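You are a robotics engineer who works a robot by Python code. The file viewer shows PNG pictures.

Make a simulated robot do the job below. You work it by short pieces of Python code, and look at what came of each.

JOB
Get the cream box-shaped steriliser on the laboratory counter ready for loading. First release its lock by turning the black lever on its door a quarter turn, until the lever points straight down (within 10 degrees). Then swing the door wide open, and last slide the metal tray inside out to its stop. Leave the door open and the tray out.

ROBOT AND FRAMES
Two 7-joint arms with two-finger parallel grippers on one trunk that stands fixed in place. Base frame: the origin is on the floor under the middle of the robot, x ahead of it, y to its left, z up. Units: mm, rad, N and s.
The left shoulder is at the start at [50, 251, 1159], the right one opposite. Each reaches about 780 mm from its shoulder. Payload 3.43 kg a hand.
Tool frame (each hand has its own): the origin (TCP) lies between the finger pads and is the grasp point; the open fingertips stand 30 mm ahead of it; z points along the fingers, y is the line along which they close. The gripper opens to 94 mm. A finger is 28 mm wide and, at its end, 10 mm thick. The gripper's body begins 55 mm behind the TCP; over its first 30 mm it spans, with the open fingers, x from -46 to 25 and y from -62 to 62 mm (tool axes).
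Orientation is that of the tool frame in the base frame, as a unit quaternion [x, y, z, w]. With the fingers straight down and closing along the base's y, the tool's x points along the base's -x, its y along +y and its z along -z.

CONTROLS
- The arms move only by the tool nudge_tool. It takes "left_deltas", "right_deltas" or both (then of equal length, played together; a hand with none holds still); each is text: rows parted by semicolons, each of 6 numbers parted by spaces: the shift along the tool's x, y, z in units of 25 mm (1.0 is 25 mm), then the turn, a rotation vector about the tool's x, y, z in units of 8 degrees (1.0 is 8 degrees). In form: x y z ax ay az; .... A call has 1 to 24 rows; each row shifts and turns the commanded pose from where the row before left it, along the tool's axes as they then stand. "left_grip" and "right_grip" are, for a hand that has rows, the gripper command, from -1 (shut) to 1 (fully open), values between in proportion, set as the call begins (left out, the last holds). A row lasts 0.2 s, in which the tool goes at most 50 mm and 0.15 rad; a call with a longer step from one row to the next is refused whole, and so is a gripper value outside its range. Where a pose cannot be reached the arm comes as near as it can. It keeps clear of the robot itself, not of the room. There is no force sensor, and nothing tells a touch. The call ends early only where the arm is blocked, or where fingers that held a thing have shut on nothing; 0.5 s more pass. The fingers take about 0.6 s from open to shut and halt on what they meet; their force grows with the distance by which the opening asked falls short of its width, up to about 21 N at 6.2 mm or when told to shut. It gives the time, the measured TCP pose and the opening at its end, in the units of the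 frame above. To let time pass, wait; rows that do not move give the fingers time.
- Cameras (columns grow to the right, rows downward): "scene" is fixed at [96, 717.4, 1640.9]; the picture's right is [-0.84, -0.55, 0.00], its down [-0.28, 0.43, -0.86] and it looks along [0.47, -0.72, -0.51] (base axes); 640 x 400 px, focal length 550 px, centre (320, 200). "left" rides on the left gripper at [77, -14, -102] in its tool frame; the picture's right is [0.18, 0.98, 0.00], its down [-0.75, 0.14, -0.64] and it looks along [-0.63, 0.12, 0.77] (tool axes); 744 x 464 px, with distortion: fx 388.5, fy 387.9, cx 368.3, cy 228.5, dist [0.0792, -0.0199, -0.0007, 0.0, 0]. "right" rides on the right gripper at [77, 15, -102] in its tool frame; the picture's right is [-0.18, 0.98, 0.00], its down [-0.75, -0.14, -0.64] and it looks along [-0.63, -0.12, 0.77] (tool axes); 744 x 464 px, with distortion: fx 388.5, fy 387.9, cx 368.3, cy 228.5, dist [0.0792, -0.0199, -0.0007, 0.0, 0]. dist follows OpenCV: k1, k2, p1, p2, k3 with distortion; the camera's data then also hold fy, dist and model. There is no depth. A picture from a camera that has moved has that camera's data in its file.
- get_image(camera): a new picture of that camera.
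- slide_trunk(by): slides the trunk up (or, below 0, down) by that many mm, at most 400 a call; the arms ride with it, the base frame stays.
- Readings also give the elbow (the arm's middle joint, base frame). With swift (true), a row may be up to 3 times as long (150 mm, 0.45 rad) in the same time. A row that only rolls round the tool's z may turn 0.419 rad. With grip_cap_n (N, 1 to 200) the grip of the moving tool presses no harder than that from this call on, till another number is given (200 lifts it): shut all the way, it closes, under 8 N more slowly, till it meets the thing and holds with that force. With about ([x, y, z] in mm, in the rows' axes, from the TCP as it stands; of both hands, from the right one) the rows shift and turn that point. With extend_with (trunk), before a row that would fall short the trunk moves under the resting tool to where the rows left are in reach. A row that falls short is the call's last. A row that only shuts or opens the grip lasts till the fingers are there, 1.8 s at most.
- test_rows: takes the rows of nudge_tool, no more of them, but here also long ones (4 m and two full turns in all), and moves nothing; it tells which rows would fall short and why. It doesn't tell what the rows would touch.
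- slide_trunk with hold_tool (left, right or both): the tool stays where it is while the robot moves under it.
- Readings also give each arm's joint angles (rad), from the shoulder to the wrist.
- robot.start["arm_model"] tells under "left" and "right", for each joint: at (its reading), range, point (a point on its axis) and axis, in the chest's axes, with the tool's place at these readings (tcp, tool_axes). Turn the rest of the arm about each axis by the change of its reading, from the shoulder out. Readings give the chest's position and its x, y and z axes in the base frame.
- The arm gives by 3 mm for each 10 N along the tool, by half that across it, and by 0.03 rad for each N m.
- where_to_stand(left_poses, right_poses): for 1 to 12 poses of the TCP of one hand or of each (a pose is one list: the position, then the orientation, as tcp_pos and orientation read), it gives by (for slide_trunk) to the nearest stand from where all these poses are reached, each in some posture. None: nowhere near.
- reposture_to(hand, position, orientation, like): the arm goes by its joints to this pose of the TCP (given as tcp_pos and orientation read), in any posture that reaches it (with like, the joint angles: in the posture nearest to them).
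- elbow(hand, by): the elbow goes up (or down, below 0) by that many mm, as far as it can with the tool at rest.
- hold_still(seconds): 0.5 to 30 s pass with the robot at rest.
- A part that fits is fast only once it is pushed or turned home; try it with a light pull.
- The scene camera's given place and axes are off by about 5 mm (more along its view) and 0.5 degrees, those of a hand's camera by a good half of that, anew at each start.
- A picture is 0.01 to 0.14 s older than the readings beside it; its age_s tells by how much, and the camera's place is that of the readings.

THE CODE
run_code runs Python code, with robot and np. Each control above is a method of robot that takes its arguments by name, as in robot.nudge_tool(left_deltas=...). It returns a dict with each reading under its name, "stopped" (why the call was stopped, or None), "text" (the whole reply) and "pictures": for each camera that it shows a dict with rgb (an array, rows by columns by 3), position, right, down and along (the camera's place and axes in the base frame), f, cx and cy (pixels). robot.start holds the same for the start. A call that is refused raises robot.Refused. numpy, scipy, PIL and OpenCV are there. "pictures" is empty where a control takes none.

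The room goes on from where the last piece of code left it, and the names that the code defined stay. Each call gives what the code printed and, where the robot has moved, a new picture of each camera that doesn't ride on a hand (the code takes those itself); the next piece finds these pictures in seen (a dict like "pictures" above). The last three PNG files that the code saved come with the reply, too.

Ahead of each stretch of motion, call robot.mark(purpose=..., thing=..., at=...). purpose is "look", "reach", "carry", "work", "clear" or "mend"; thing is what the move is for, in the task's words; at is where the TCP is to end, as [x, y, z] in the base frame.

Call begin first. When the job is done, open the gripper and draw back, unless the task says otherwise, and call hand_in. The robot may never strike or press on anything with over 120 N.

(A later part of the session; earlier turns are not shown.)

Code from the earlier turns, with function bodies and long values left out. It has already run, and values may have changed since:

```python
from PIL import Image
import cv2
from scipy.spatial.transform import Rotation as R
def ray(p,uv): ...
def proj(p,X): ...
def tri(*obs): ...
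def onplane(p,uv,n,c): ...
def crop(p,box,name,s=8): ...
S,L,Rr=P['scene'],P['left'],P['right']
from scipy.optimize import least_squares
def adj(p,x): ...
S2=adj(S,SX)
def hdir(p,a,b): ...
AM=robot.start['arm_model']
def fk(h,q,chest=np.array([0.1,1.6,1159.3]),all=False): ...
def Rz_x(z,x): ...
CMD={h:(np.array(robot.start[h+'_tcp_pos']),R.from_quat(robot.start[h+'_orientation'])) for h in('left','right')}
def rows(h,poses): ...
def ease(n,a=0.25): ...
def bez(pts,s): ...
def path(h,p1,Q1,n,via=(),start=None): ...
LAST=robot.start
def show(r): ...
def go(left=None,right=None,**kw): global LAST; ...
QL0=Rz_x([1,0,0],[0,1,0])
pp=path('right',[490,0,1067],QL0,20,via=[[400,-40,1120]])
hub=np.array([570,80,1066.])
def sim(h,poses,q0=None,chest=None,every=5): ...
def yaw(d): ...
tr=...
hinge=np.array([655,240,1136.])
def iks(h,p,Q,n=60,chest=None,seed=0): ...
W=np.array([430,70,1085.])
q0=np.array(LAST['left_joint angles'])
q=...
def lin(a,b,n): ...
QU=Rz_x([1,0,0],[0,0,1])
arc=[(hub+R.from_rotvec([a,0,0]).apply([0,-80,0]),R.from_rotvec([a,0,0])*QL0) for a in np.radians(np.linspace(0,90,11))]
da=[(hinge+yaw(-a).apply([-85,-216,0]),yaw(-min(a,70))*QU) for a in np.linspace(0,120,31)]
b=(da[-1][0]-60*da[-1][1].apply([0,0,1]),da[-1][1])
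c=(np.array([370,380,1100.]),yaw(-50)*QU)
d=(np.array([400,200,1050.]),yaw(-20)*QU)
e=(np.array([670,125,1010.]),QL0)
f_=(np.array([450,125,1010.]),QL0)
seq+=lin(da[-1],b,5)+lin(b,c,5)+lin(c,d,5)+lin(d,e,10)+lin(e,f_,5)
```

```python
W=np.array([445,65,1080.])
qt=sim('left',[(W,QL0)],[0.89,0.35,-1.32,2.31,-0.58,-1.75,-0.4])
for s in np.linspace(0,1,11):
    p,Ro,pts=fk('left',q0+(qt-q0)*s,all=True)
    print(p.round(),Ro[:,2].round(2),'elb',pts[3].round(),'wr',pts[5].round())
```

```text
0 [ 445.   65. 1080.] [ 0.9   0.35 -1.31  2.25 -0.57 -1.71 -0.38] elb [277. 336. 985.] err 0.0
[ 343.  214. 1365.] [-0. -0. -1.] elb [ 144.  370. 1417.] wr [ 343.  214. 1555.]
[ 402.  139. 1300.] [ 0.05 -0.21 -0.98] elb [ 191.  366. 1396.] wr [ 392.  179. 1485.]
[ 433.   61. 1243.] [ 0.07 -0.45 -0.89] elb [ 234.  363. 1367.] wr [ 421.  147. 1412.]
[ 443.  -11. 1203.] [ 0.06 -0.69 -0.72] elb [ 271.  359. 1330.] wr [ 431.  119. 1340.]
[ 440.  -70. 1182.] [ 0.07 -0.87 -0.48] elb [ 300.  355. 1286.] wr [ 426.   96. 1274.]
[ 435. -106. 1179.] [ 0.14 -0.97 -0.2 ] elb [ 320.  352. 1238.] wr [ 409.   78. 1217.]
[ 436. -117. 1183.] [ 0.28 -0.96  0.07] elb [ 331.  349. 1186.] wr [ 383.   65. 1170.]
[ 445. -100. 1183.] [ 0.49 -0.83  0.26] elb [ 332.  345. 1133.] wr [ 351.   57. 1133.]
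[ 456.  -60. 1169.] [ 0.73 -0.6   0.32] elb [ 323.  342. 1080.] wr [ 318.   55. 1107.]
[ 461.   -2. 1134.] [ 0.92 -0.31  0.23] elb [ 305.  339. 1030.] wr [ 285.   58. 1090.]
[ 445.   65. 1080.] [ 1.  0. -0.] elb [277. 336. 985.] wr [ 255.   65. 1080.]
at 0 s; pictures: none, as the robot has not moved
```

```python
robot.mark(purpose='reach',thing='black lever on the steriliser door',at=[568,0,1067])
r=robot.reposture_to(hand='left',position=W.tolist(),orientation=QL0.as_quat().tolist(),like=qt.tolist())
CMD['left']=(W,QL0);LAST=r;show(r)
def snap(c,name=None,s=2):
    p=robot.get_image(camera=c)['pictures'][c]
    if name: Image.fromarray(cv2.resize(p['rgb'],None,fx=s,fy=s,interpolation=cv2.INTER_CUBIC)).save(name)
    return p
L1=snap('left','a.png');R1=snap('right','b.png')
```

```text
stopped None t 5.5 chest [0.1, 1.7, 1159.4]
left [445.2, 64.9, 1079.4] err [ 0.2 -0.1 -0.6] [0.2 0.  0. ] w 94.1 q [1.227, 0.393, -1.592, 2.253, -0.365, -1.85, -0.087] elb [317.7, 346.6, 1064.4]
right [389.5, -108.7, 1333.5] err [0.  0.1 0.1] [0. 0. 0.] w 94.0 q [2.478, 0.265, -1.731, 1.122, -0.785, 2.009, -2.175] elb [233.8, -312.6, 1385.8]
at 6 s; pictures: scene, a.png, b.png
```

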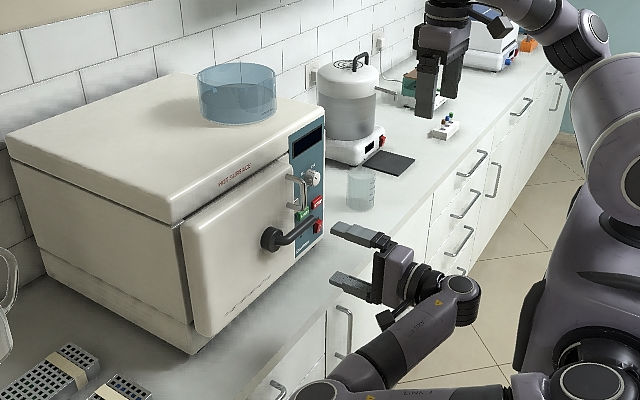

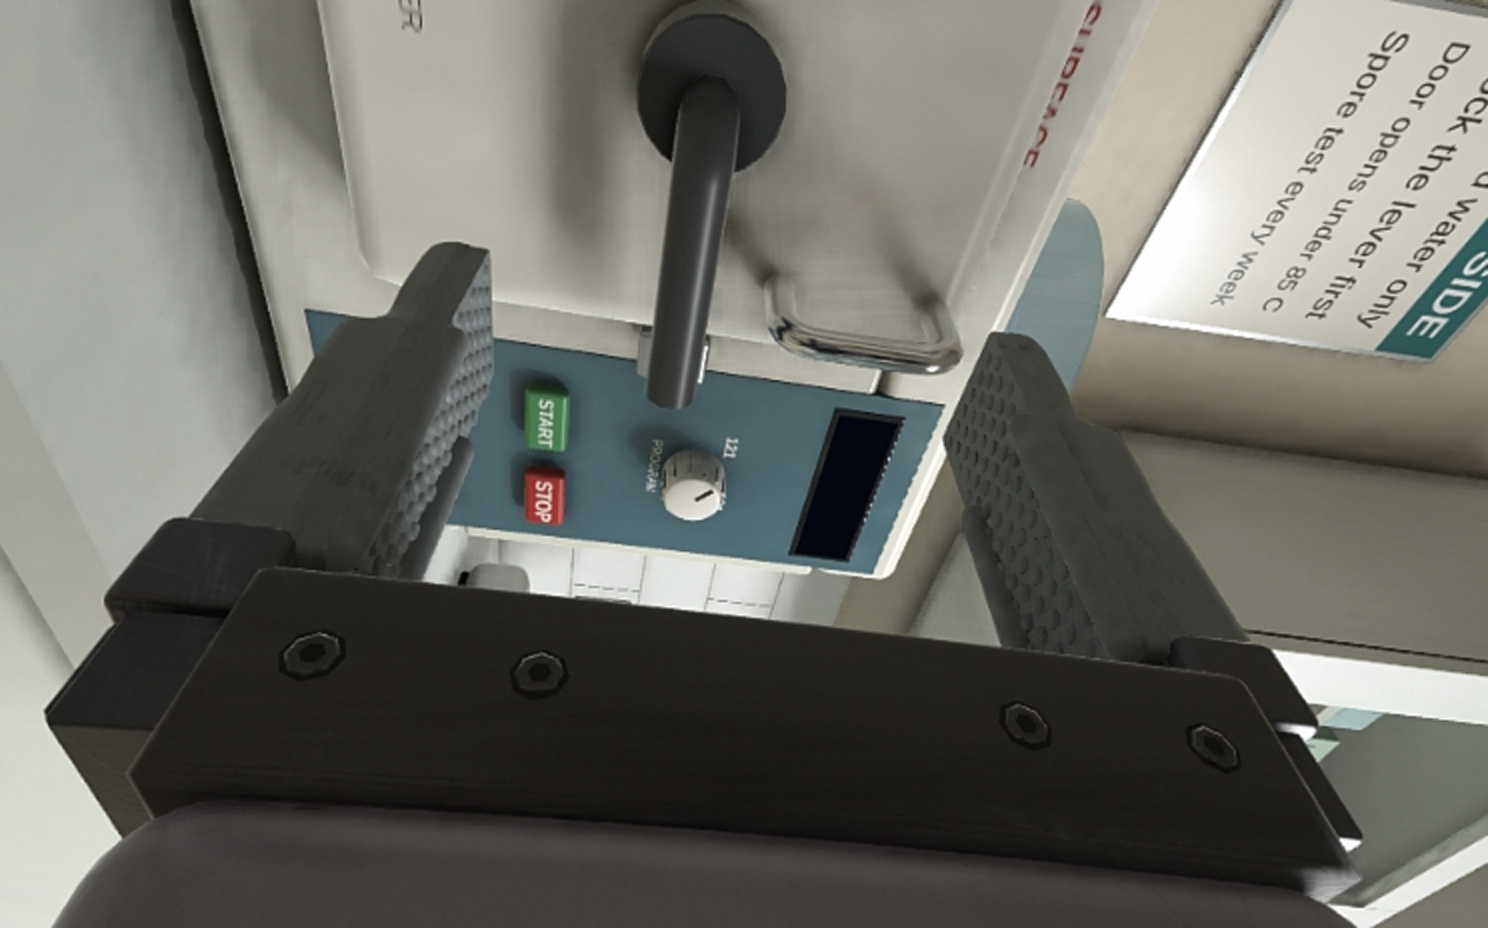

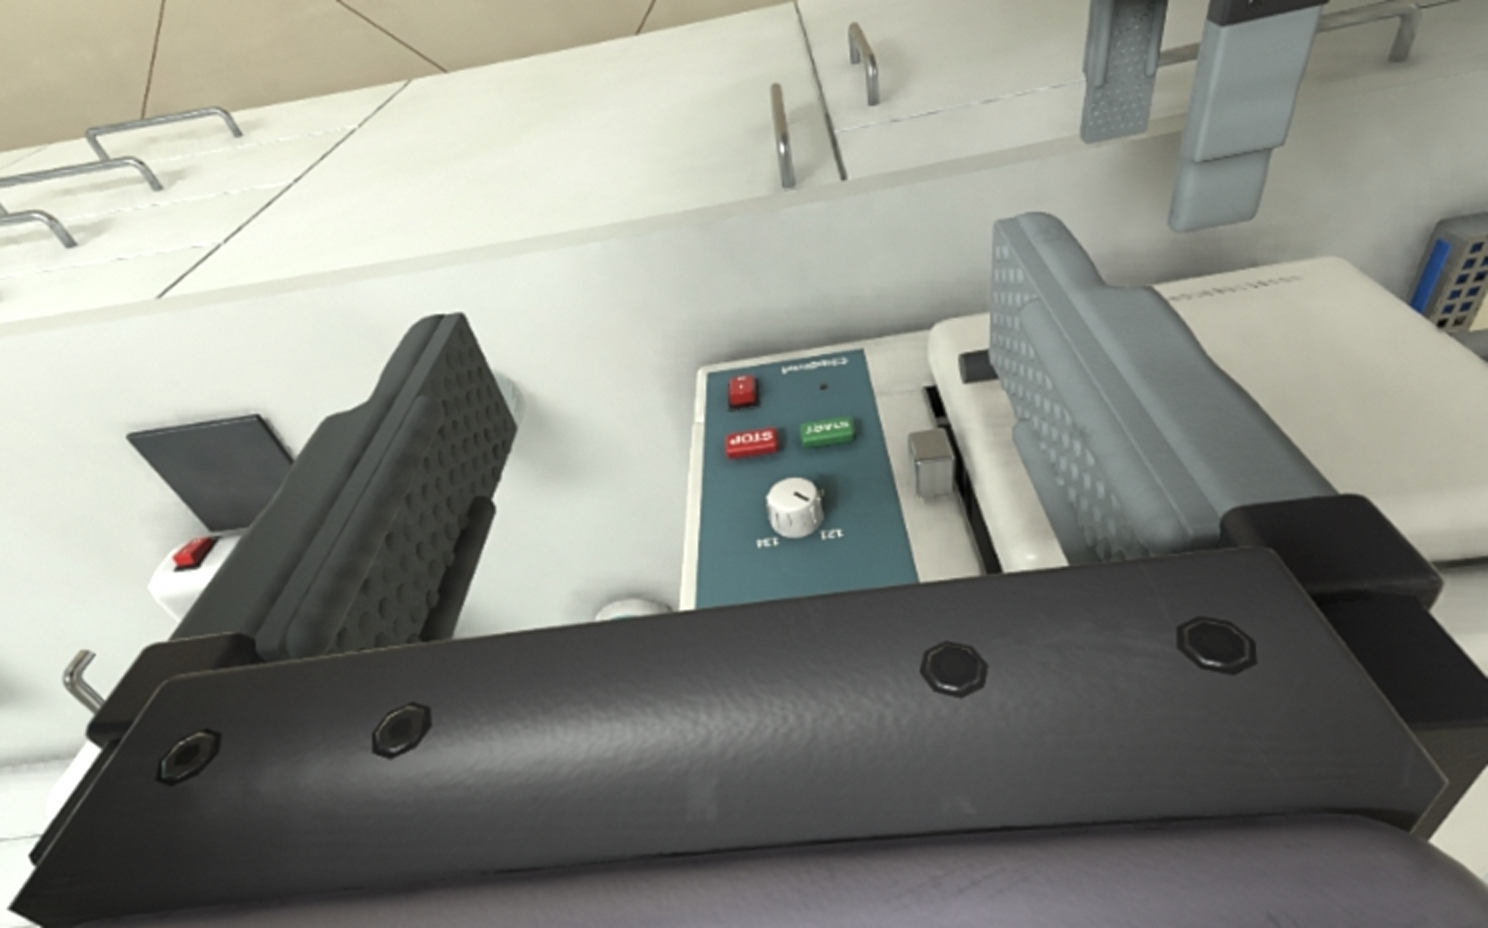

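```python
crop(L1,(300,0,500,270),'a.png',5)
crop(seen['scene'],(250,160,400,310),'b.png',8)
print('dial',tri((L1,(345,249)),(L,(54.7,221)),(Rr,(396.5,246.2)),(S2,(316,178.5))))
print('121',tri((L1,(365.3,223.7)),(L,(70.5,245.3)),(Rr,(415.5,266.7)),(S2,(302,173))))
print('tip',tri((L1,(334.8,199.5)),(L,(145,186)),(Rr,(480.5,183.6)),(S2,(313.5,217.5))))
print('hub face',tri((L1,(356.5,45.5)),(S2,(275.3,240.6))))
print('foot lo',tri((L1,(389,142)),(S2,(287,204.2))),'foot hi',tri((L1,(465,150)),(S2,(286,176))))
```

```text
dial (array([ 633.1, -116.3, 1088.6]), [7.2, 3.6, 1.5, 5.0])
121 (array([ 654.4,  -97.1, 1105.1]), [8.0, 3.9, 1.7, 5.6])
tip (array([ 573.1,  -14.8, 1070.7]), [6.8, 3.6, 0.6, 3.8])
hub face (array([ 591.8,   79.8, 1068.6]), [4.9, 4.9])
foot lo (array([ 611. ,   14.6, 1103.6]), [5.3, 5.3]) foot hi (array([ 611.3,   16.6, 1162.4]), [3.8, 3.8])
at 6 s; pictures: a.png, b.png
```

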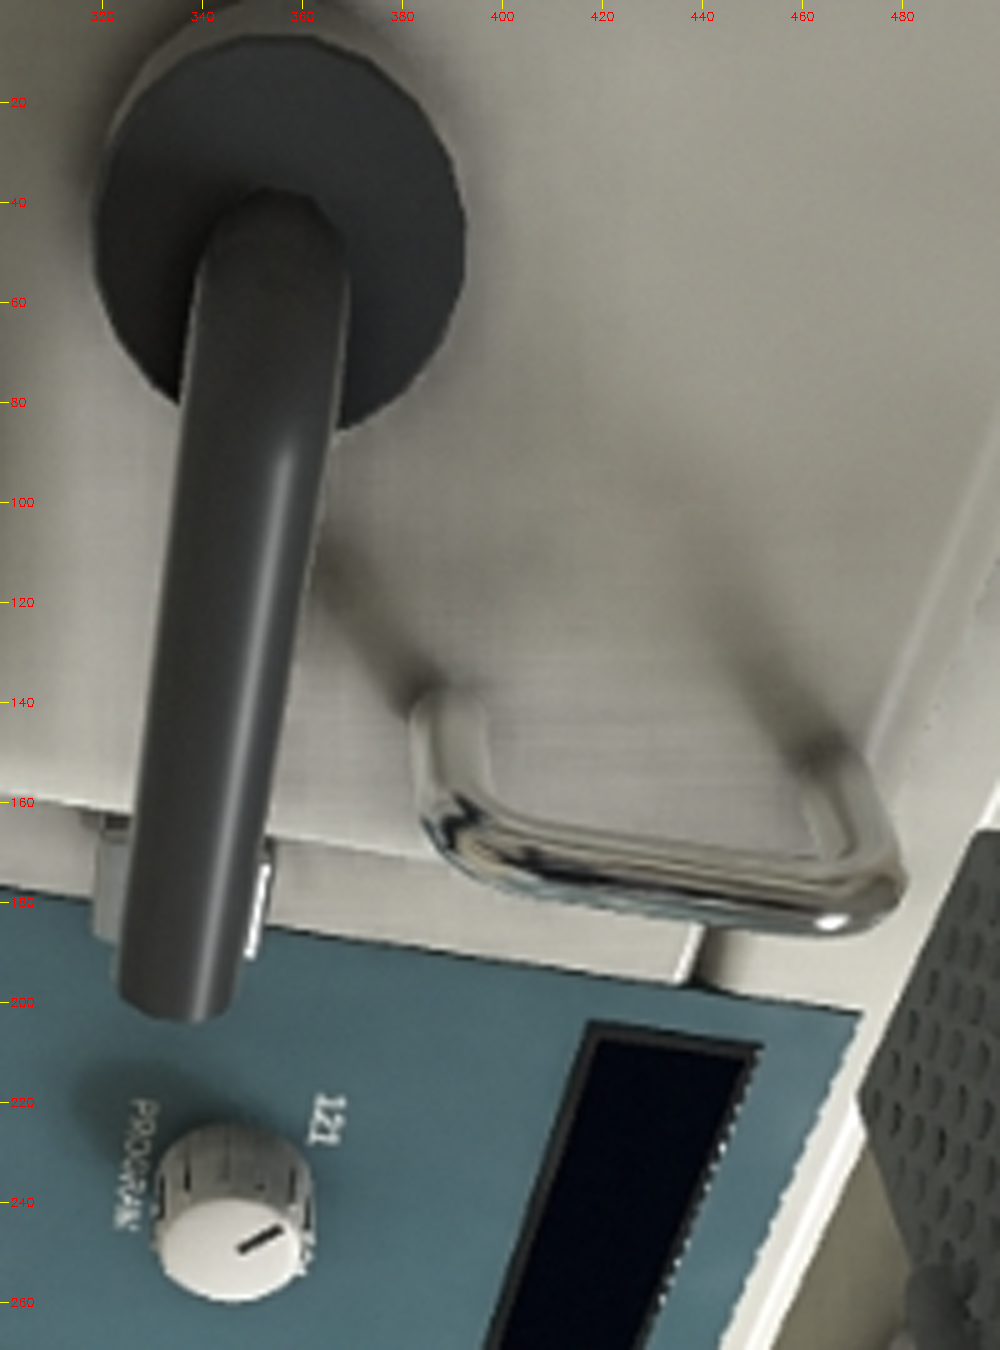

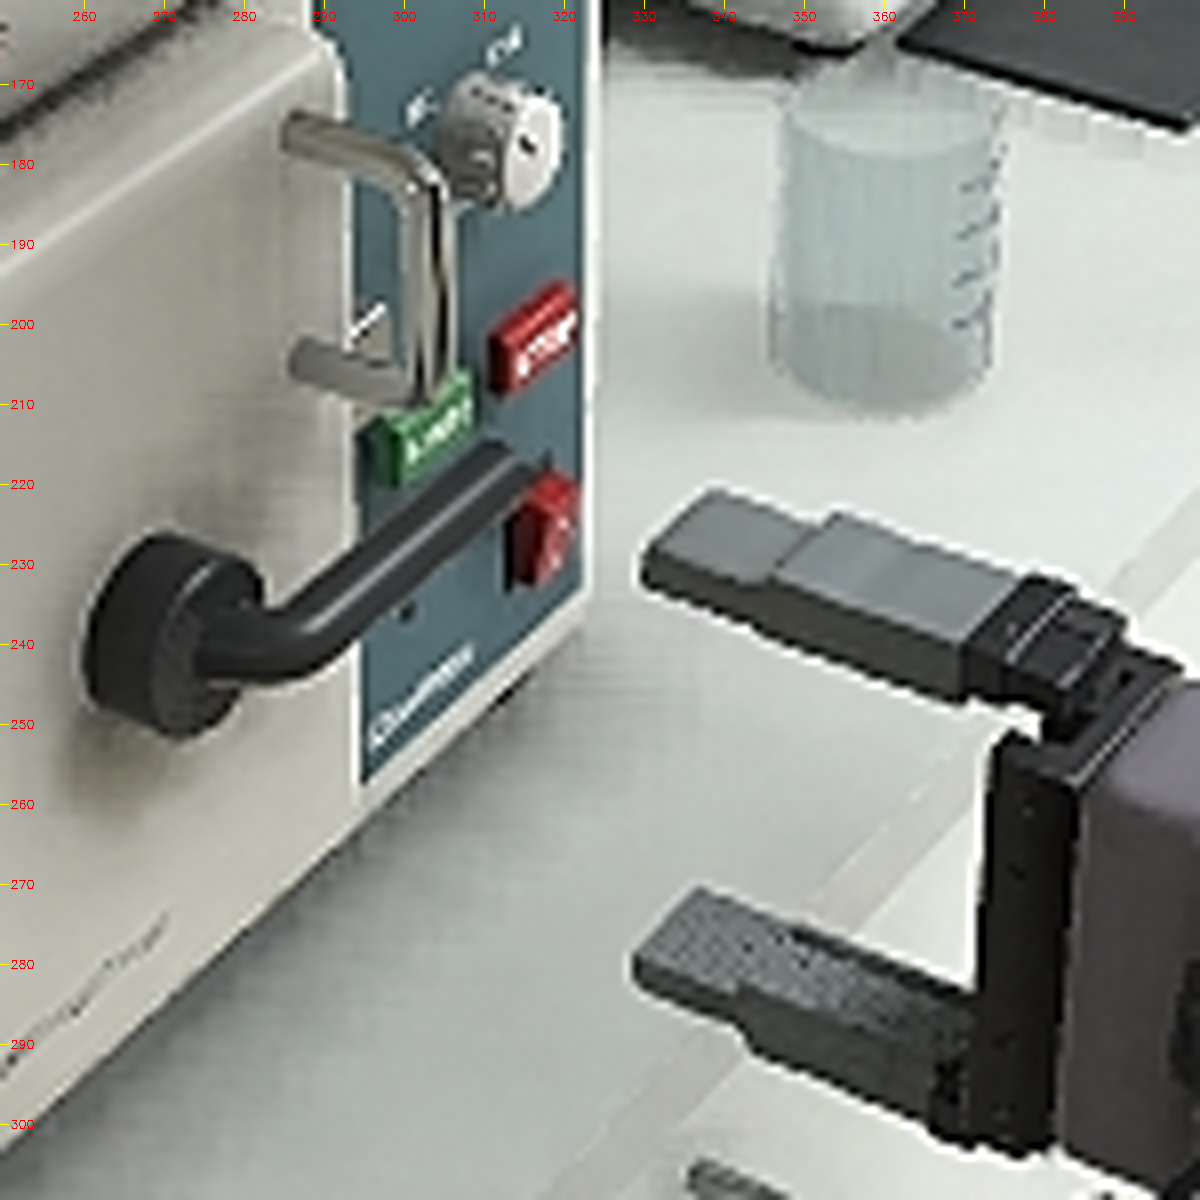

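```python
def camadj(p,x):
    B=np.c_[p['right'],p['down'],p['along']];B2=B@R.from_rotvec(x[:3]).as_matrix()
    q=dict(p);q['right'],q['down'],q['along']=B2.T;q['position']=p['position']+B@x[3:];return q
PIC={'S':('scene',S),'L0':('left',L),'R0':('right',Rr),'L1':('left',L1)}
OBS={'led':{'S':(300.3,235.8),'L0':(135.7,178.8),'R0':(411.2,192.8)},
'pBR':{'S':(322.3,232.5),'L0':(86.5,154.5),'R0':(353.2,185.8)},
'pBL':{'R0':(431.3,173.8),'L1':(152,154.5)},
'pTL':{'S':(288,135.5),'L1':(471.7,202)},
'dial':{'S':(316,178.5),'L0':(54.7,221),'R0':(396.5,246.2),'L1':(346.3,249.4)},
'121':{'S':(302,173),'L0':(70.5,245.3),'R0':(415.5,266.7),'L1':(365.2,223.3)},
'134':{'S':(312.5,165.2),'L0':(33,241.3),'R0':(383.3,270.7)},
'stop':{'S':(317.8,202.7),'L0':(69.7,190),'R0':(375.2,218.7),'L1':(271.5,250.3)},
'start':{'S':(304.3,213.8),'L0':(113.3,196.3),'R0':(413.3,213),'L1':(273,211.3)},
'tip':{'S':(313.5,217.5),'L0':(145,186),'R0':(480.5,183.6),'L1':(334.8,198.5)},
'hub':{'L1':(355.5,47.5),'S':(275.3,240.6)},
'flo':{'L1':(389,141),'S':(287,204.2)},'fhi':{'L1':(465,152),'S':(286,176)},
'txt':{'S':(224.5,315),'L0':(332,194),'R0':(649.5,138.3)}}
TL1=(np.array(LAST['left_tcp_pos']),R.from_quat(LAST['left_orientation']));TR0=(np.array(LAST['right_tcp_pos']),R.from_quat(LAST['right_orientation']))
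h2=lambda a,b:(a/2-.25,b/2-.25)
FO=[('S',TL1,(1,-1),(328.7,279)),('S',TL1,(-1,-1),(336.7,270.3)),('S',TL1,(1,1),(329.8,232.5)),
('L1',TL1,(1,-1),h2(489,249)),('L1',TL1,(-1,-1),h2(493,374)),('L1',TL1,(1,1),h2(991,333)),('L1',TL1,(-1,1),h2(944,442)),
('R0',TR0,(1,-1),h2(461,312)),('R0',TR0,(-1,-1),h2(517,427)),('R0',TR0,(1,1),h2(995,219)),('R0',TR0,(-1,1),h2(989,352)),
('R0',TL1,(-1,-1),h2(1081,143)),('R0',TL1,(1,-1),h2(1147,133))]
CI={'scene':0,'left':1,'right':2}
def BA():
    global CAL,PT
    names=list(OBS);X0=[tri(*[(PIC[k][1],uv) for k,uv in OBS[n].items()])[0] for n in names]
    def f(x):
        C={k:camadj(p,x[6*CI[c]:6*CI[c]+6]) for k,(c,p) in PIC.items()};res=[]
        for i,n in enumerate(names):
            for k,uv in OBS[n].items():res+=list((proj(C[k],x[21+3*i:24+3*i])-uv)/0.6)
        for k,T,(a,b),uv in FO:
            X=T[0]+T[1].apply([a*(14+x[18]),b*(47+x[19]),30+x[20]]);d=np.linalg.norm(X-C[k]['position'])
            res+=list((proj(C[k],X)-uv)/(0.5+300/d))
        res+=list(x[:21]/np.array([.007]*3+[4,4,8]+([.005]*3+[2.5,2.5,4])*2+[1,1,1]))
        return np.array(res)
    s=least_squares(f,np.r_[np.zeros(21),np.ravel(X0)],x_scale='jac',loss='soft_l1',f_scale=2)
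    CAL={c:s.x[6*i:6*i+6] for c,i in CI.items()};PT={n:s.x[21+3*i:24+3*i] for i,n in enumerate(names)}
    for c in CAL:print(c,np.degrees(CAL[c][:3]).round(2),CAL[c][3:].round(1))
    print(s.x[18:21].round(1),'rms',np.sqrt(np.mean(s.fun**2)).round(2),np.abs(s.fun).max().round(1))
    for n in PT:print(n,PT[n].round(1))
BA()
Sc=camadj(S,CAL['scene']);L1c=camadj(L1,CAL['left'])
print('bar',tri((Sc,(303.3,196)),(L1c,(432,176))))
print('lever mid',onplane(L1c,(351,84),[1,0,0],PT['tip'][0]),onplane(L1c,(335.5,82),[1,0,0],PT['tip'][0]),onplane(L1c,(366.5,86),[1,0,0],PT['tip'][0]))
```

```text
scene [-0.39  0.86 -0.19] [2.1 0.5 7.7]
left [ 0.05 -0.17  0.27] [-0.6 -2.9 -5.1]
right [ 0.17  0.07 -0.18] [-0.2 -1.   3.3]
[-0.2  0.9  0.3] rms 0.53 2.2
led [650.1 -90.2 954. ]
pBR [ 650.6 -179.1  910. ]
pBL [650.7 -55.2 909.9]
pTL [ 652.   -55.5 1203.7]
dial [ 627.9 -116.9 1089.9]
121 [ 649.9  -98.  1105.6]
134 [ 650.1 -136.9 1105.7]
stop [ 640.5 -143.8 1014.5]
start [ 640.1  -91.1 1014.9]
tip [ 570.1  -15.9 1070.2]
hub [ 585.9   81.3 1069.4]
flo [ 606.5   16.8 1104.1]
fhi [ 607.5   17.  1162.9]
txt [605.2 204.8 979.9]
bar (array([ 570.7,   14.3, 1133. ]), [0.3, 0.3])
lever mid [ 570.1   66.  1069.5] [ 570.1   65.6 1060.6] [ 570.1   66.5 1078.5]
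at 6 s; pictures: none, as the robot has not moved
```

```python
g=lambda w:w/47-1
robot.mark(purpose='reach',thing='black lever on the steriliser door',at=[561,-2,1069.5])
pp=path('left',[525,-2,1069.5],QL0,6,via=[[475,5,1070]])
r=go(left=pp,left_grip=g(31))
L2=snap('left','a.png');L2c=camadj(L2,CAL['left'])
for n in('tip','flo','fhi','dial','121'):print(n,(proj(L2c,PT[n])*2).round())
S3=snap('scene');crop(S3,(250,160,400,310),'b.png',6)
```

```text
stopped None t 7.1 chest [0.1, 1.6, 1159.2]
left [526.5, -0.7, 1069.9] err [1.5 1.3 0.4] [0.2 0.  0. ] w 30.9 q [1.246, 0.185, -1.552, 1.815, -0.321, -1.621, -0.04] elb [330.0, 285.2, 1062.9]
right [389.5, -108.8, 1333.5] err [0.  0.  0.1] [0. 0. 0.] w 94.0 q [2.48, 0.265, -1.731, 1.121, -0.785, 2.011, -2.176] elb [233.8, -312.6, 1385.8]
tip [732. 374.]
flo [896. 196.]
fhi [1129.  231.]
dial [738. 520.]
121 [788. 449.]
at 7 s; pictures: scene, a.png, b.png
```

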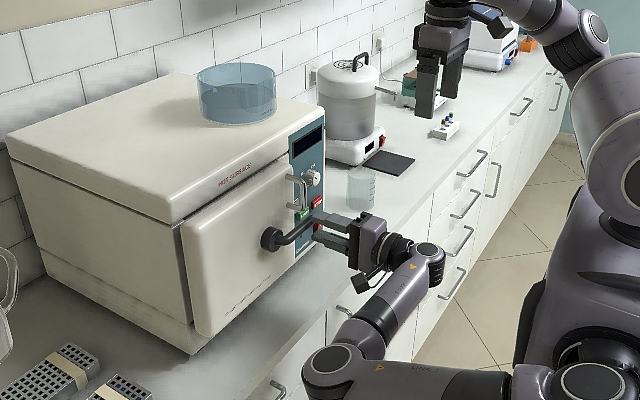

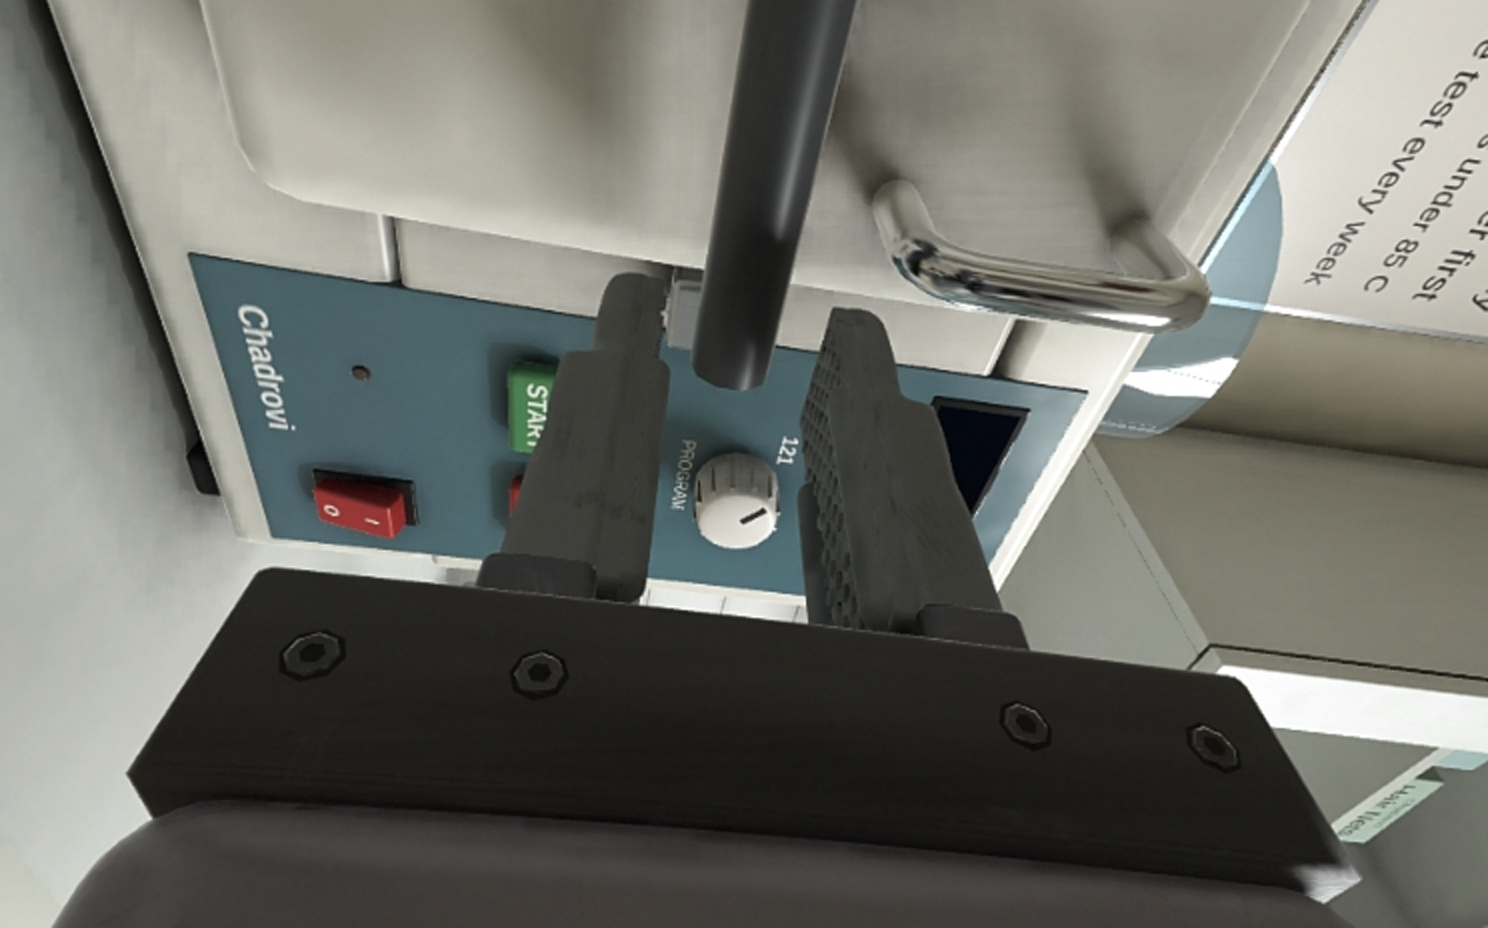

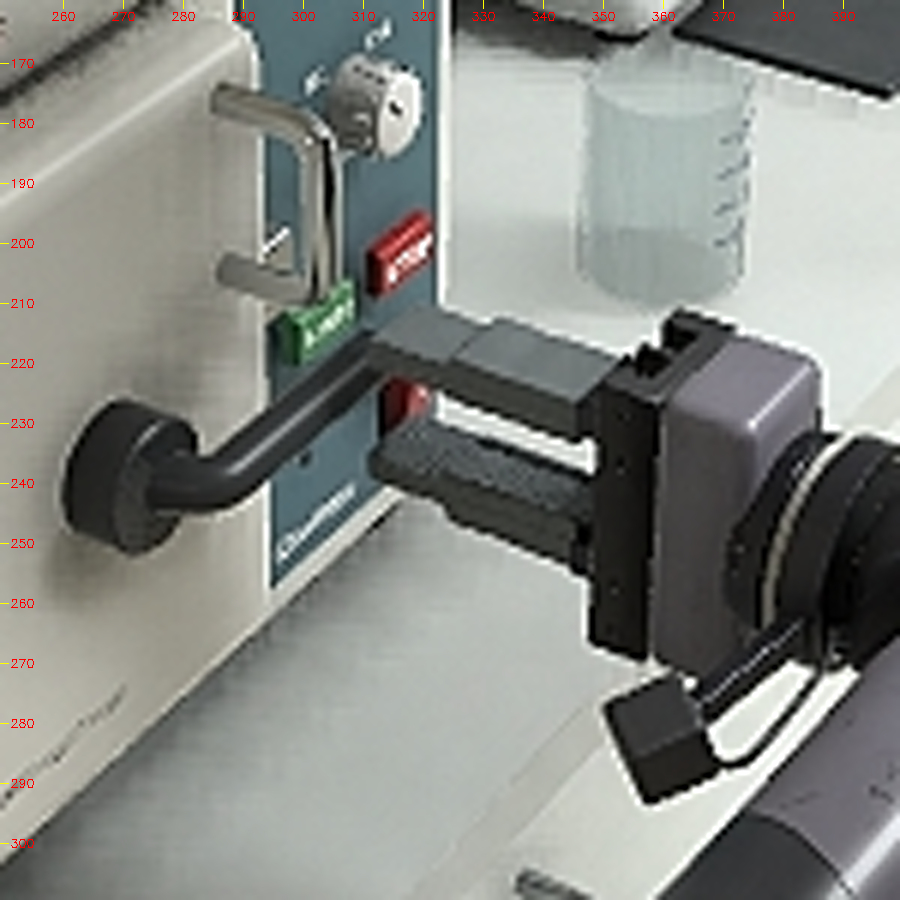

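```python
pp=path('left',[559,-3,1069.3],QL0,4)
r=go(left=pp)
r=go(left=[CMD['left']],left_grip=-1)
L3=snap('left','a.png')
hub=np.array([559,81,1069.5]);p0=CMD['left'][0]
arc=[(hub+R.from_rotvec([a,0,0]).apply(p0-hub),R.from_rotvec([a,0,0])*QL0) for a in np.radians(90*ease(16))]
print(robot.test_rows(left_deltas=rows('left',arc))['text'])
```

```text
stopped None t 8.3 chest [0.1, 1.6, 1159.2]
left [559.4, -3.4, 1069.9] err [ 0.4 -0.4  0.6] [0.2 0.  0. ] w 30.9 q [1.258, 0.175, -1.529, 1.695, -0.307, -1.511, -0.028] elb [331.5, 284.0, 1068.6]
right [389.5, -108.7, 1333.4] err [0.  0.1 0. ] [0. 0. 0.] w 94.0 q [2.48, 0.265, -1.731, 1.121, -0.785, 2.011, -2.176] elb [233.8, -312.6, 1385.8]
stopped None t 9.1 chest [0.1, 1.6, 1159.2]
left [559.6, -3.6, 1070.0] err [ 0.6 -0.6  0.7] [0.2 0.  0. ] w 17.9 q [1.258, 0.175, -1.527, 1.695, -0.307, -1.511, -0.028] elb [331.5, 284.0, 1068.6]
right [389.5, -108.8, 1333.4] err [0. 0. 0.] [0. 0. 0.] w 94.0 q [2.48, 0.265, -1.731, 1.121, -0.785, 2.011, -2.176] elb [233.8, -312.6, 1385.8]
every row is in reach
at 9 s; pictures: scene, a.png
```

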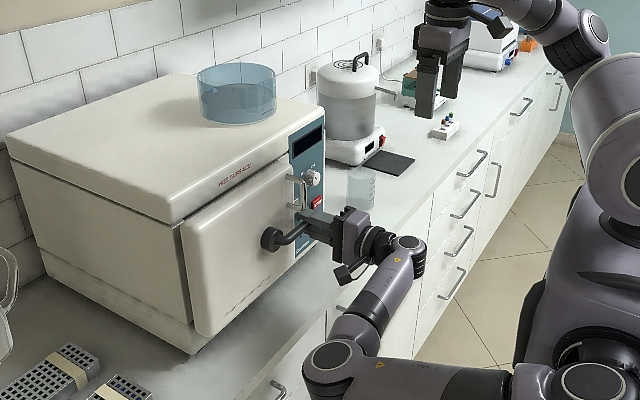

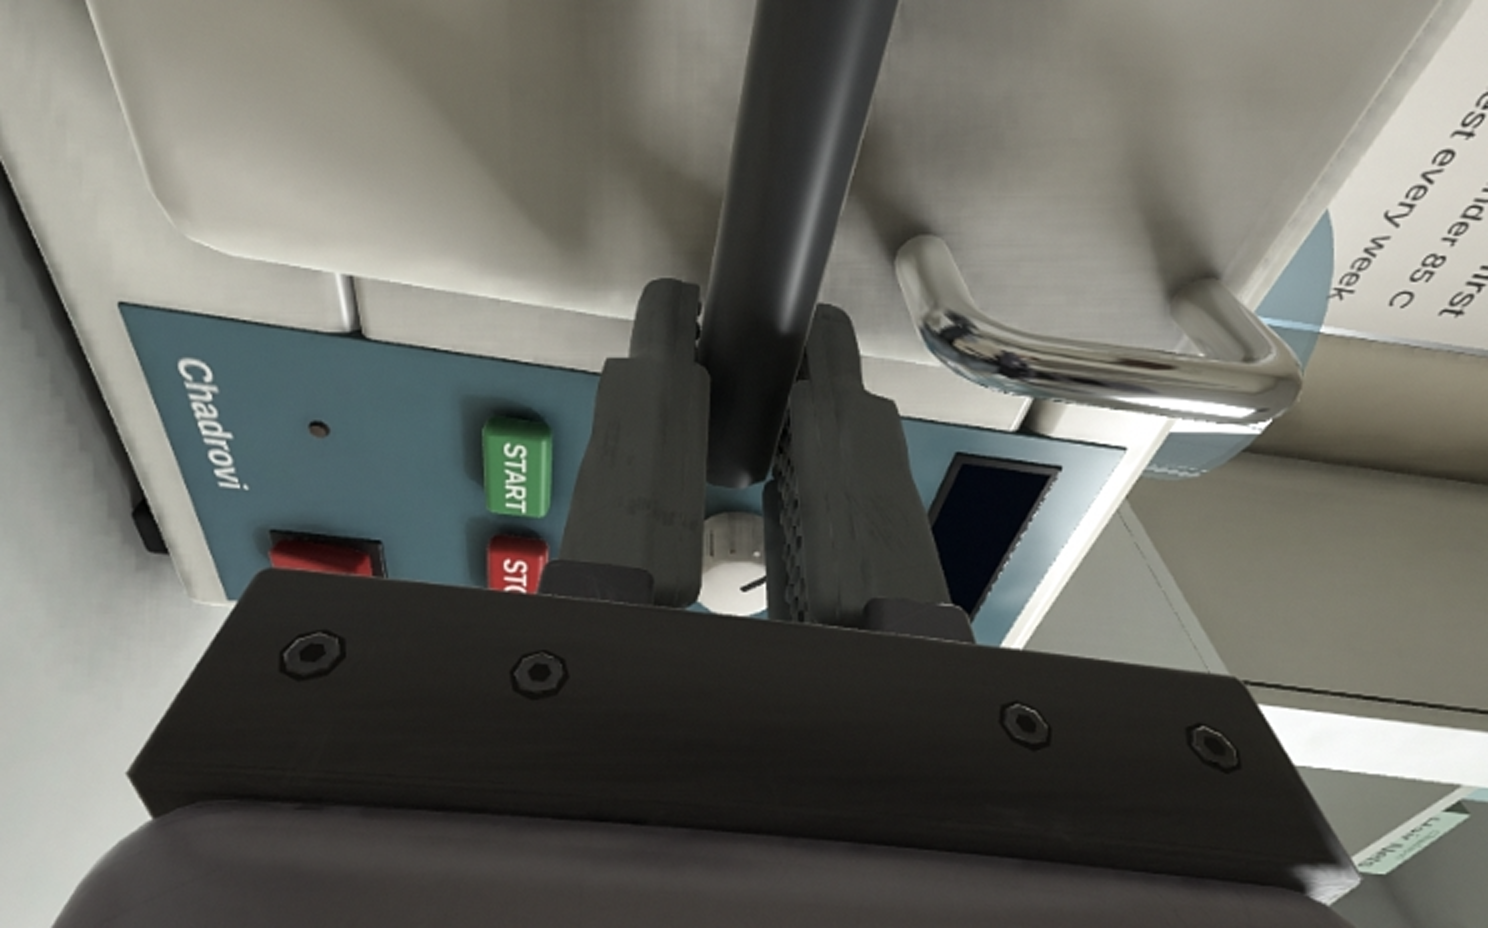

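```python
robot.mark(purpose='work',thing='black lever on the steriliser door',at=arc[-1][0].round(1).tolist())
r=go(left=arc)
L4=snap('left','a.png');S4=snap('scene');crop(S4,(160,140,400,370),'b.png',4)
```

```text
stopped None t 12.6 chest [-0.4, 1.3, 1159.1]
left [557.8, 80.2, 985.5] err [-1.2 -1.   0. ] [ 0.  -0.2 -0.2] w 17.5 q [1.541, 0.302, -2.135, 1.775, -0.187, -1.532, -1.018] elb [338.1, 325.8, 1140.4]
right [388.4, -108.5, 1335.3] err [-1.1  0.3  1.9] [ 0.  -0.1 -0. ] w 94.0 q [2.478, 0.265, -1.731, 1.121, -0.785, 2.011, -2.176] elb [233.8, -312.6, 1385.8]
at 13 s; pictures: scene, a.png, b.png
```

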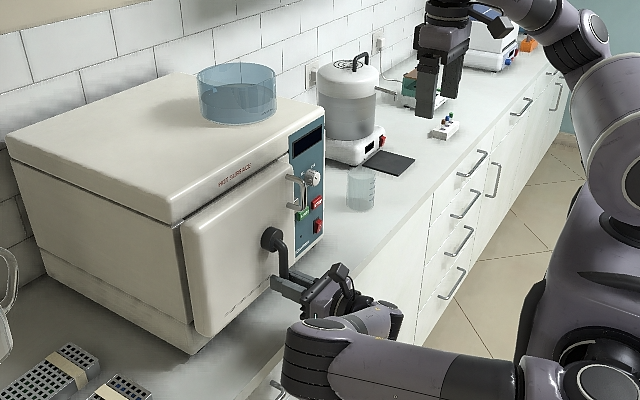

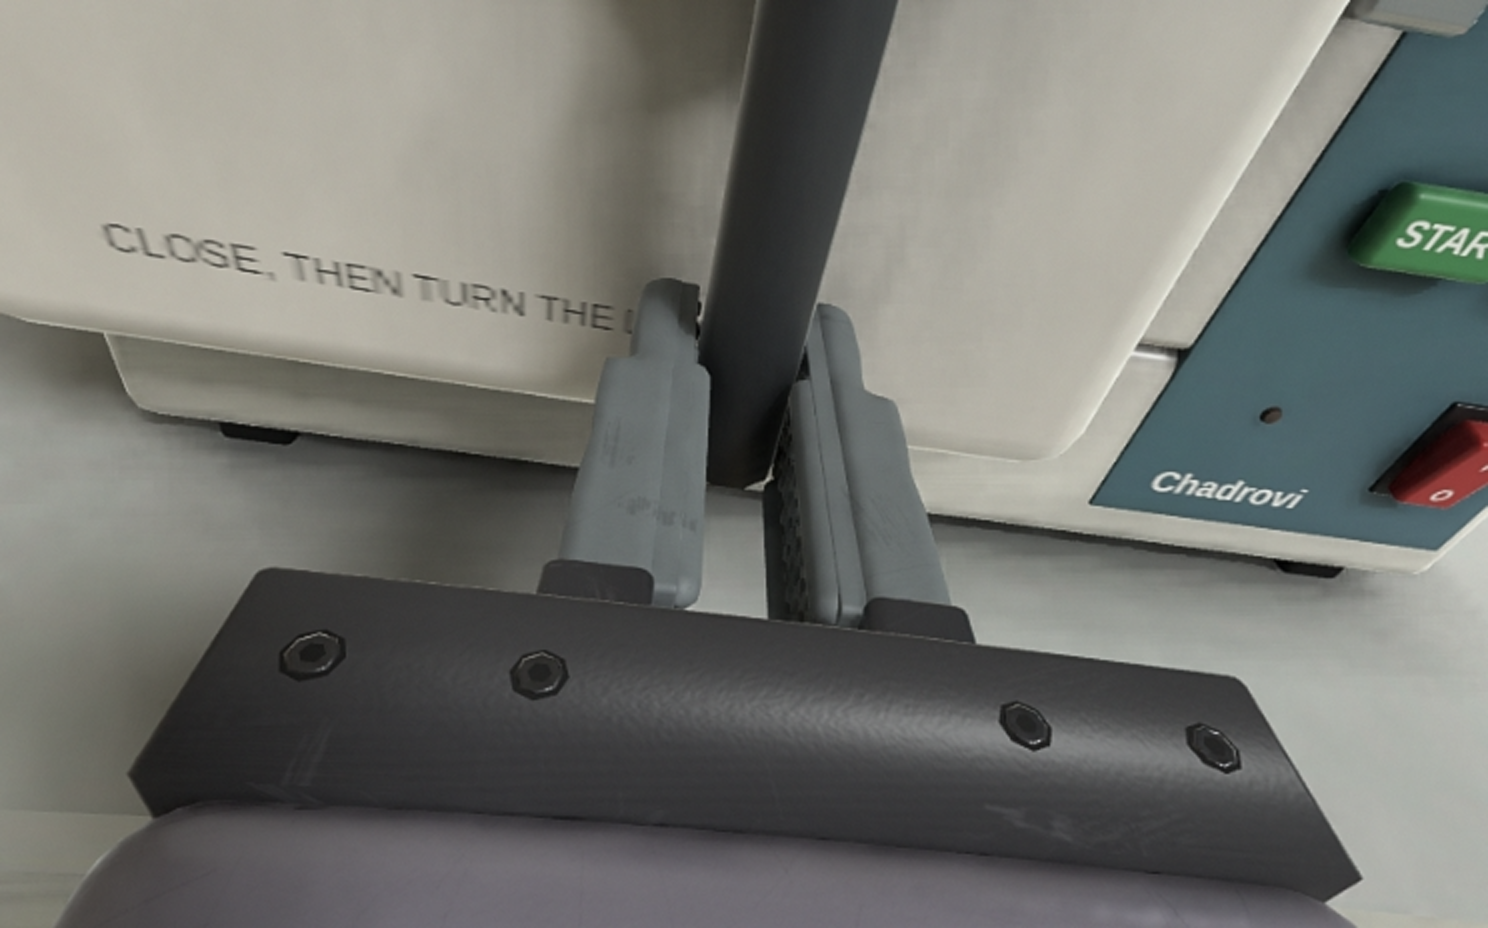

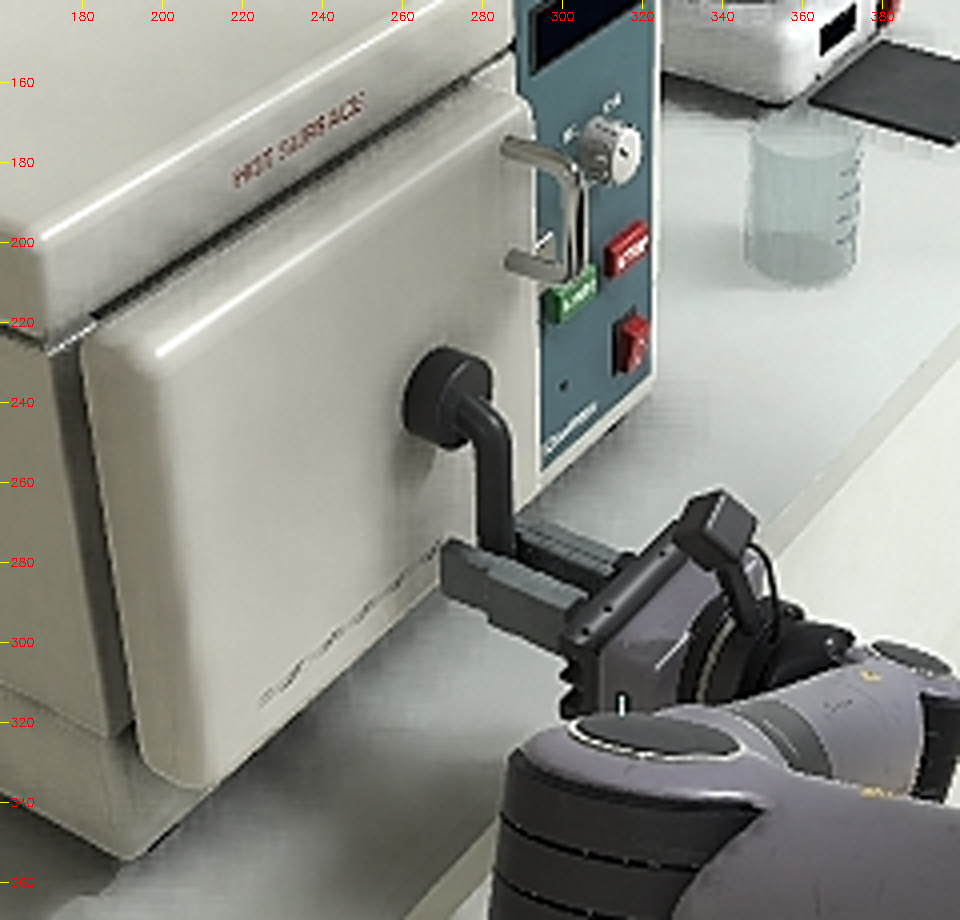

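```python
L4c=camadj(L4,CAL['left']);L0c=camadj(L,CAL['left']);R0c=camadj(Rr,CAL['right']);L3c=camadj(L3,CAL['left'])
print('door left edge (L0)',onplane(L0c,(356.5,200),[1,0,0],614),onplane(L0c,(354,295),[1,0,0],614))
for y in (238,242,246):print(y,'rear edge',onplane(Sc,(180.3,230),[0,1,0],y),onplane(Sc,(194.3,326),[0,1,0],y))
print('body corner',onplane(Sc,(171,226),[1,0,0],652),onplane(Sc,(187,324),[1,0,0],652))
print('door right edge',onplane(L3c,h2(500,295),[1,0,0],608),onplane(R0c,(480,222),[1,0,0],645))
print('bar',tri((Sc,(303.3,196)),(L1c,(432,176)),(L2c,h2(1060,297)),(L3c,h2(1120,381))))
print('feet',tri((L1c,(389,141)),(L2c,h2(897,197)),(L3c,h2(922,252))))
QU=CMD['left'][1]
HB=np.array([560,15.5,1133.5])
hp=path('left',HB,QU,14,via=[[500,81,985],[520,60,1020],[500,15.5,1150],[500,15.5,1133.5]])
print(np.array([p for p,_ in hp]).round())
hinge=np.array([648,242,1133.5]);bar0=np.array([571,15.5,1133.5])
def doorpose(a,hy):
    b=hinge+yaw(-a).apply(bar0-hinge);Q=yaw(-hy)*QU
    return (b-Q.apply([0,0,11]),Q)
print(robot.test_rows(left_deltas=rows('left',hp[1::2]+[doorpose(a,a*0.7) for a in range(10,121,10)]))['text'])
```

```text
door left edge (L0) [614.  243.1 972.7] [ 614.   244.4 1164.7]
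238 rear edge [ 646.7  238.  1158.7] [647.  238.  958.9]
242 rear edge [ 642.   242.  1162.7] [642.3 242.  964.6]
246 rear edge [ 637.4  246.  1166.7] [637.7 246.  970.3]
body corner [ 652.   250.  1170.8] [652.  248.7 969.6]
door right edge [ 608.    -9.3 1018. ] [ 645.   -10.6 1046.9]
bar (array([ 570.2,   14.7, 1133.3]), [0.5, 0.4, 0.6, 0.2])
feet (array([ 607.9,   16.2, 1104.3]), [0.1, 0.3, 0.2])
[[ 555.   81.  986.]
 [ 545.   81.  986.]
 [ 533.   78.  991.]
 [ 522.   72. 1004.]
 [ 516.   63. 1025.]
 [ 512.   52. 1049.]
 [ 510.   42. 1075.]
 [ 510.   32. 1099.]
 [ 512.   24. 1118.]
 [ 519.   19. 1129.]
 [ 532.   16. 1133.]
 [ 545.   16. 1134.]
 [ 556.   16. 1134.]
 [ 560.   16. 1134.]]
left hand would fall short: row 12, 13 (row 12: joint 4 at its end (1 is at the shoulder); short by 33.0 mm and 0.087 rad; another posture of the arm reaches the last pose; with extend_with the robot looks for a place from which the rows are in reach)
at 13 s; pictures: scene
```

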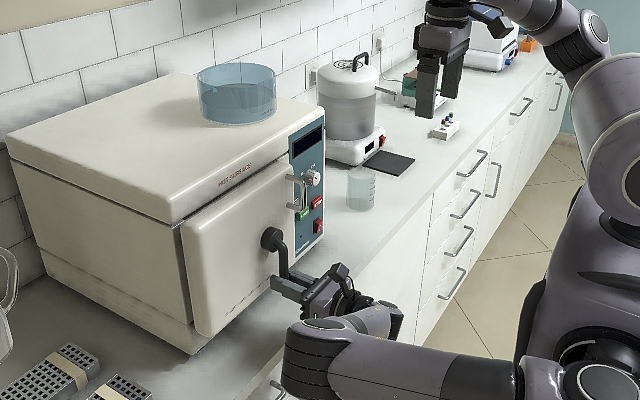

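```python
HB=np.array([559,15,1133.5]);bar0=np.array([570,15,1133.5])
hp=path('left',HB,QU,14,via=[[505,81,985],[520,60,1020],[505,15,1150],[505,15,1133.5]])
def hyf(a): return a if a<55 else 55+25*(1-np.exp(-(a-55)/25))
for hx in (610,640):
    hinge=np.array([hx,243,1133.5])
    dp=[doorpose(a,hyf(a)) for a in range(10,121,10)]
    print(robot.test_rows(left_deltas=rows('left',hp[1::2]+dp))['text'])
    q=sim('left',hp,every=20);sim('left',dp,q,every=1)
```

```text
every row is in reach
13 [ 559.   15. 1134.] [ 1.76  0.2  -1.86  1.78  0.13 -1.54 -1.29] elb [ 341.  292. 1210.] err 0.0
0 [ 520.   27. 1134.] [ 1.79  0.35 -1.88  2.03  0.06 -1.46 -1.27] elb [ 330.  337. 1216.] err 0.0
1 [ 484.   46. 1134.] [ 1.82  0.53 -1.92  2.23 -0.04 -1.32 -1.26] elb [ 309.  387. 1219.] err 0.0
2 [ 452.   71. 1134.] [ 1.85  0.75 -1.97  2.38 -0.16 -1.09 -1.25] elb [ 273.  443. 1214.] err 0.0
3 [ 424.  101. 1134.] [ 1.86  1.02 -2.    2.46 -0.3  -0.75 -1.23] elb [ 216.  497. 1200.] err 0.0
4 [ 403.  136. 1134.] [ 1.79  1.3  -1.92  2.46 -0.51 -0.31 -1.12] elb [ 147.  534. 1174.] err 0.1
5 [ 387.  173. 1134.] [ 1.39  1.49 -1.49  2.37  0.28  0.16 -1.93] elb [  94.  547. 1152.] err 0.5
6 [ 378.  213. 1134.] [ 1.38  1.59 -1.48  2.26  0.09  0.49 -1.74] elb [  65.  550. 1158.] err 0.0
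7 [ 375.  253. 1134.] [ 1.38  1.64 -1.48  2.13  0.06  0.75 -1.71] elb [  50.  551. 1161.] err 0.0
8 [ 379.  294. 1134.] [ 1.38  1.64 -1.47  1.97  0.04  0.96 -1.69] elb [  49.  551. 1161.] err 0.0
9 [ 390.  333. 1134.] [ 1.38  1.61 -1.47  1.8   0.03  1.14 -1.67] elb [  58.  551. 1160.] err 0.0
10 [ 407.  369. 1134.] [ 1.39  1.54 -1.46  1.6   0.02  1.3  -1.65] elb [  77.  549. 1156.] err 0.0
11 [ 430.  402. 1134.] [ 1.4   1.44 -1.46  1.36 -0.    1.45 -1.63] elb [ 106.  545. 1151.] err 0.0
every row is in reach
13 [ 559.   15. 1134.] [ 1.76  0.2  -1.86  1.78  0.13 -1.54 -1.29] elb [ 341.  292. 1210.] err 0.0
0 [ 521.   33. 1134.] [ 1.8   0.37 -1.88  2.04  0.05 -1.45 -1.27] elb [ 328.  342. 1217.] err 0.0
1 [ 486.   56. 1134.] [ 1.83  0.57 -1.93  2.24 -0.05 -1.29 -1.26] elb [ 304.  397. 1218.] err 0.0
2 [ 456.   86. 1134.] [ 1.85  0.82 -1.98  2.39 -0.18 -1.03 -1.25] elb [ 260.  457. 1212.] err 0.0
3 [ 431.  120. 1134.] [ 1.86  1.1  -2.    2.44 -0.33 -0.65 -1.22] elb [ 196.  510. 1194.] err 0.0
4 [ 413.  158. 1134.] [ 1.7   1.37 -1.82  2.41 -0.62 -0.19 -1.01] elb [ 128.  540. 1164.] err 0.2
5 [ 402.  199. 1134.] [ 1.54  1.52 -1.64  2.28  0.19  0.28 -1.84] elb [  86.  548. 1156.] err 0.3
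6 [ 397.  241. 1134.] [ 1.54  1.58 -1.63  2.14  0.07  0.6  -1.71] elb [  67.  550. 1157.] err 0.0
7 [ 400.  283. 1134.] [ 1.54  1.59 -1.63  1.97  0.04  0.86 -1.68] elb [  63.  550. 1157.] err 0.0
8 [ 409.  324. 1134.] [ 1.54  1.56 -1.63  1.78  0.03  1.07 -1.66] elb [  72.  550. 1157.] err 0.0
9 [ 425.  362. 1134.] [ 1.54  1.5  -1.62  1.57  0.02  1.25 -1.66] elb [  91.  548. 1157.] err 0.0
10 [ 447.  397. 1134.] [ 1.54  1.4  -1.62  1.33  0.03  1.42 -1.65] elb [ 120.  542. 1156.] err 0.0
11 [ 475.  428. 1134.] [ 1.54  1.25 -1.62  1.02  0.03  1.6  -1.65] elb [ 161.  529. 1154.] err 0.0
at 13 s; pictures: scene
```

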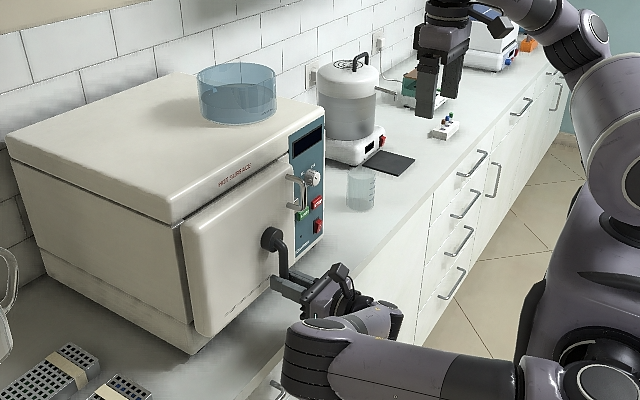

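```python
robot.mark(purpose='clear',thing='black lever on the steriliser door',at=CMD['left'][0].round(1).tolist())
r=go(left=[CMD['left']],left_grip=g(42))
robot.mark(purpose='reach',thing='steriliser door handle',at=HB.tolist())
r=go(left=hp)
L5=snap('left','a.png')
if r['stopped'] is None and np.linalg.norm(np.array(r['left_tcp_pos'])-HB)<3.5:
    r=go(left=[CMD['left']],left_grip=-1)
L6=snap('left','b.png');S6=snap('scene');crop(S6,(160,140,400,370),'c.png',4)
```

```text
stopped None t 13.4 chest [-0.0, 1.5, 1159.1]
left [558.5, 81.8, 985.5] err [-0.5  0.6  0. ] [ 0.1 -0.1  0.1] w 41.8 q [1.539, 0.304, -2.14, 1.773, -0.19, -1.532, -1.016] elb [338.9, 323.6, 1138.0]
right [388.9, -108.2, 1335.3] err [-0.6  0.6  1.9] [0. 0. 0.] w 94.0 q [2.48, 0.265, -1.731, 1.119, -0.785, 2.011, -2.176] elb [233.8, -312.6, 1385.8]
stopped None t 16.5 chest [-0.5, -0.3, 1160.3]
left [559.6, 15.0, 1133.2] err [ 0.6  0.  -0.3] [ 0.  -0.1 -0.2] w 41.8 q [1.751, 0.206, -1.85, 1.792, 0.115, -1.543, -1.299] elb [339.8, 292.0, 1209.5]
right [388.9, -108.0, 1335.2] err [-0.6  0.8  1.8] [0. 0. 0.] w 94.0 q [2.478, 0.267, -1.731, 1.127, -0.787, 2.007, -2.173] elb [234.5, -310.0, 1388.0]
stopped None t 17.3 chest [-0.4, -0.3, 1160.3]
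left [560.0, 14.8, 1133.1] err [ 1.  -0.2 -0.4] [ 0.  -0.  -0.2] w 10.8 q [1.751, 0.206, -1.85, 1.789, 0.113, -1.543, -1.299] elb [340.6, 292.7, 1208.5]
right [389.5, -108.6, 1333.5] err [0.  0.2 0.1] [0. 0. 0.] w 94.0 q [2.478, 0.267, -1.731, 1.127, -0.785, 2.007, -2.173] elb [234.5, -310.0, 1388.0]
at 17 s; pictures: scene, a.png, b.png, c.png
```

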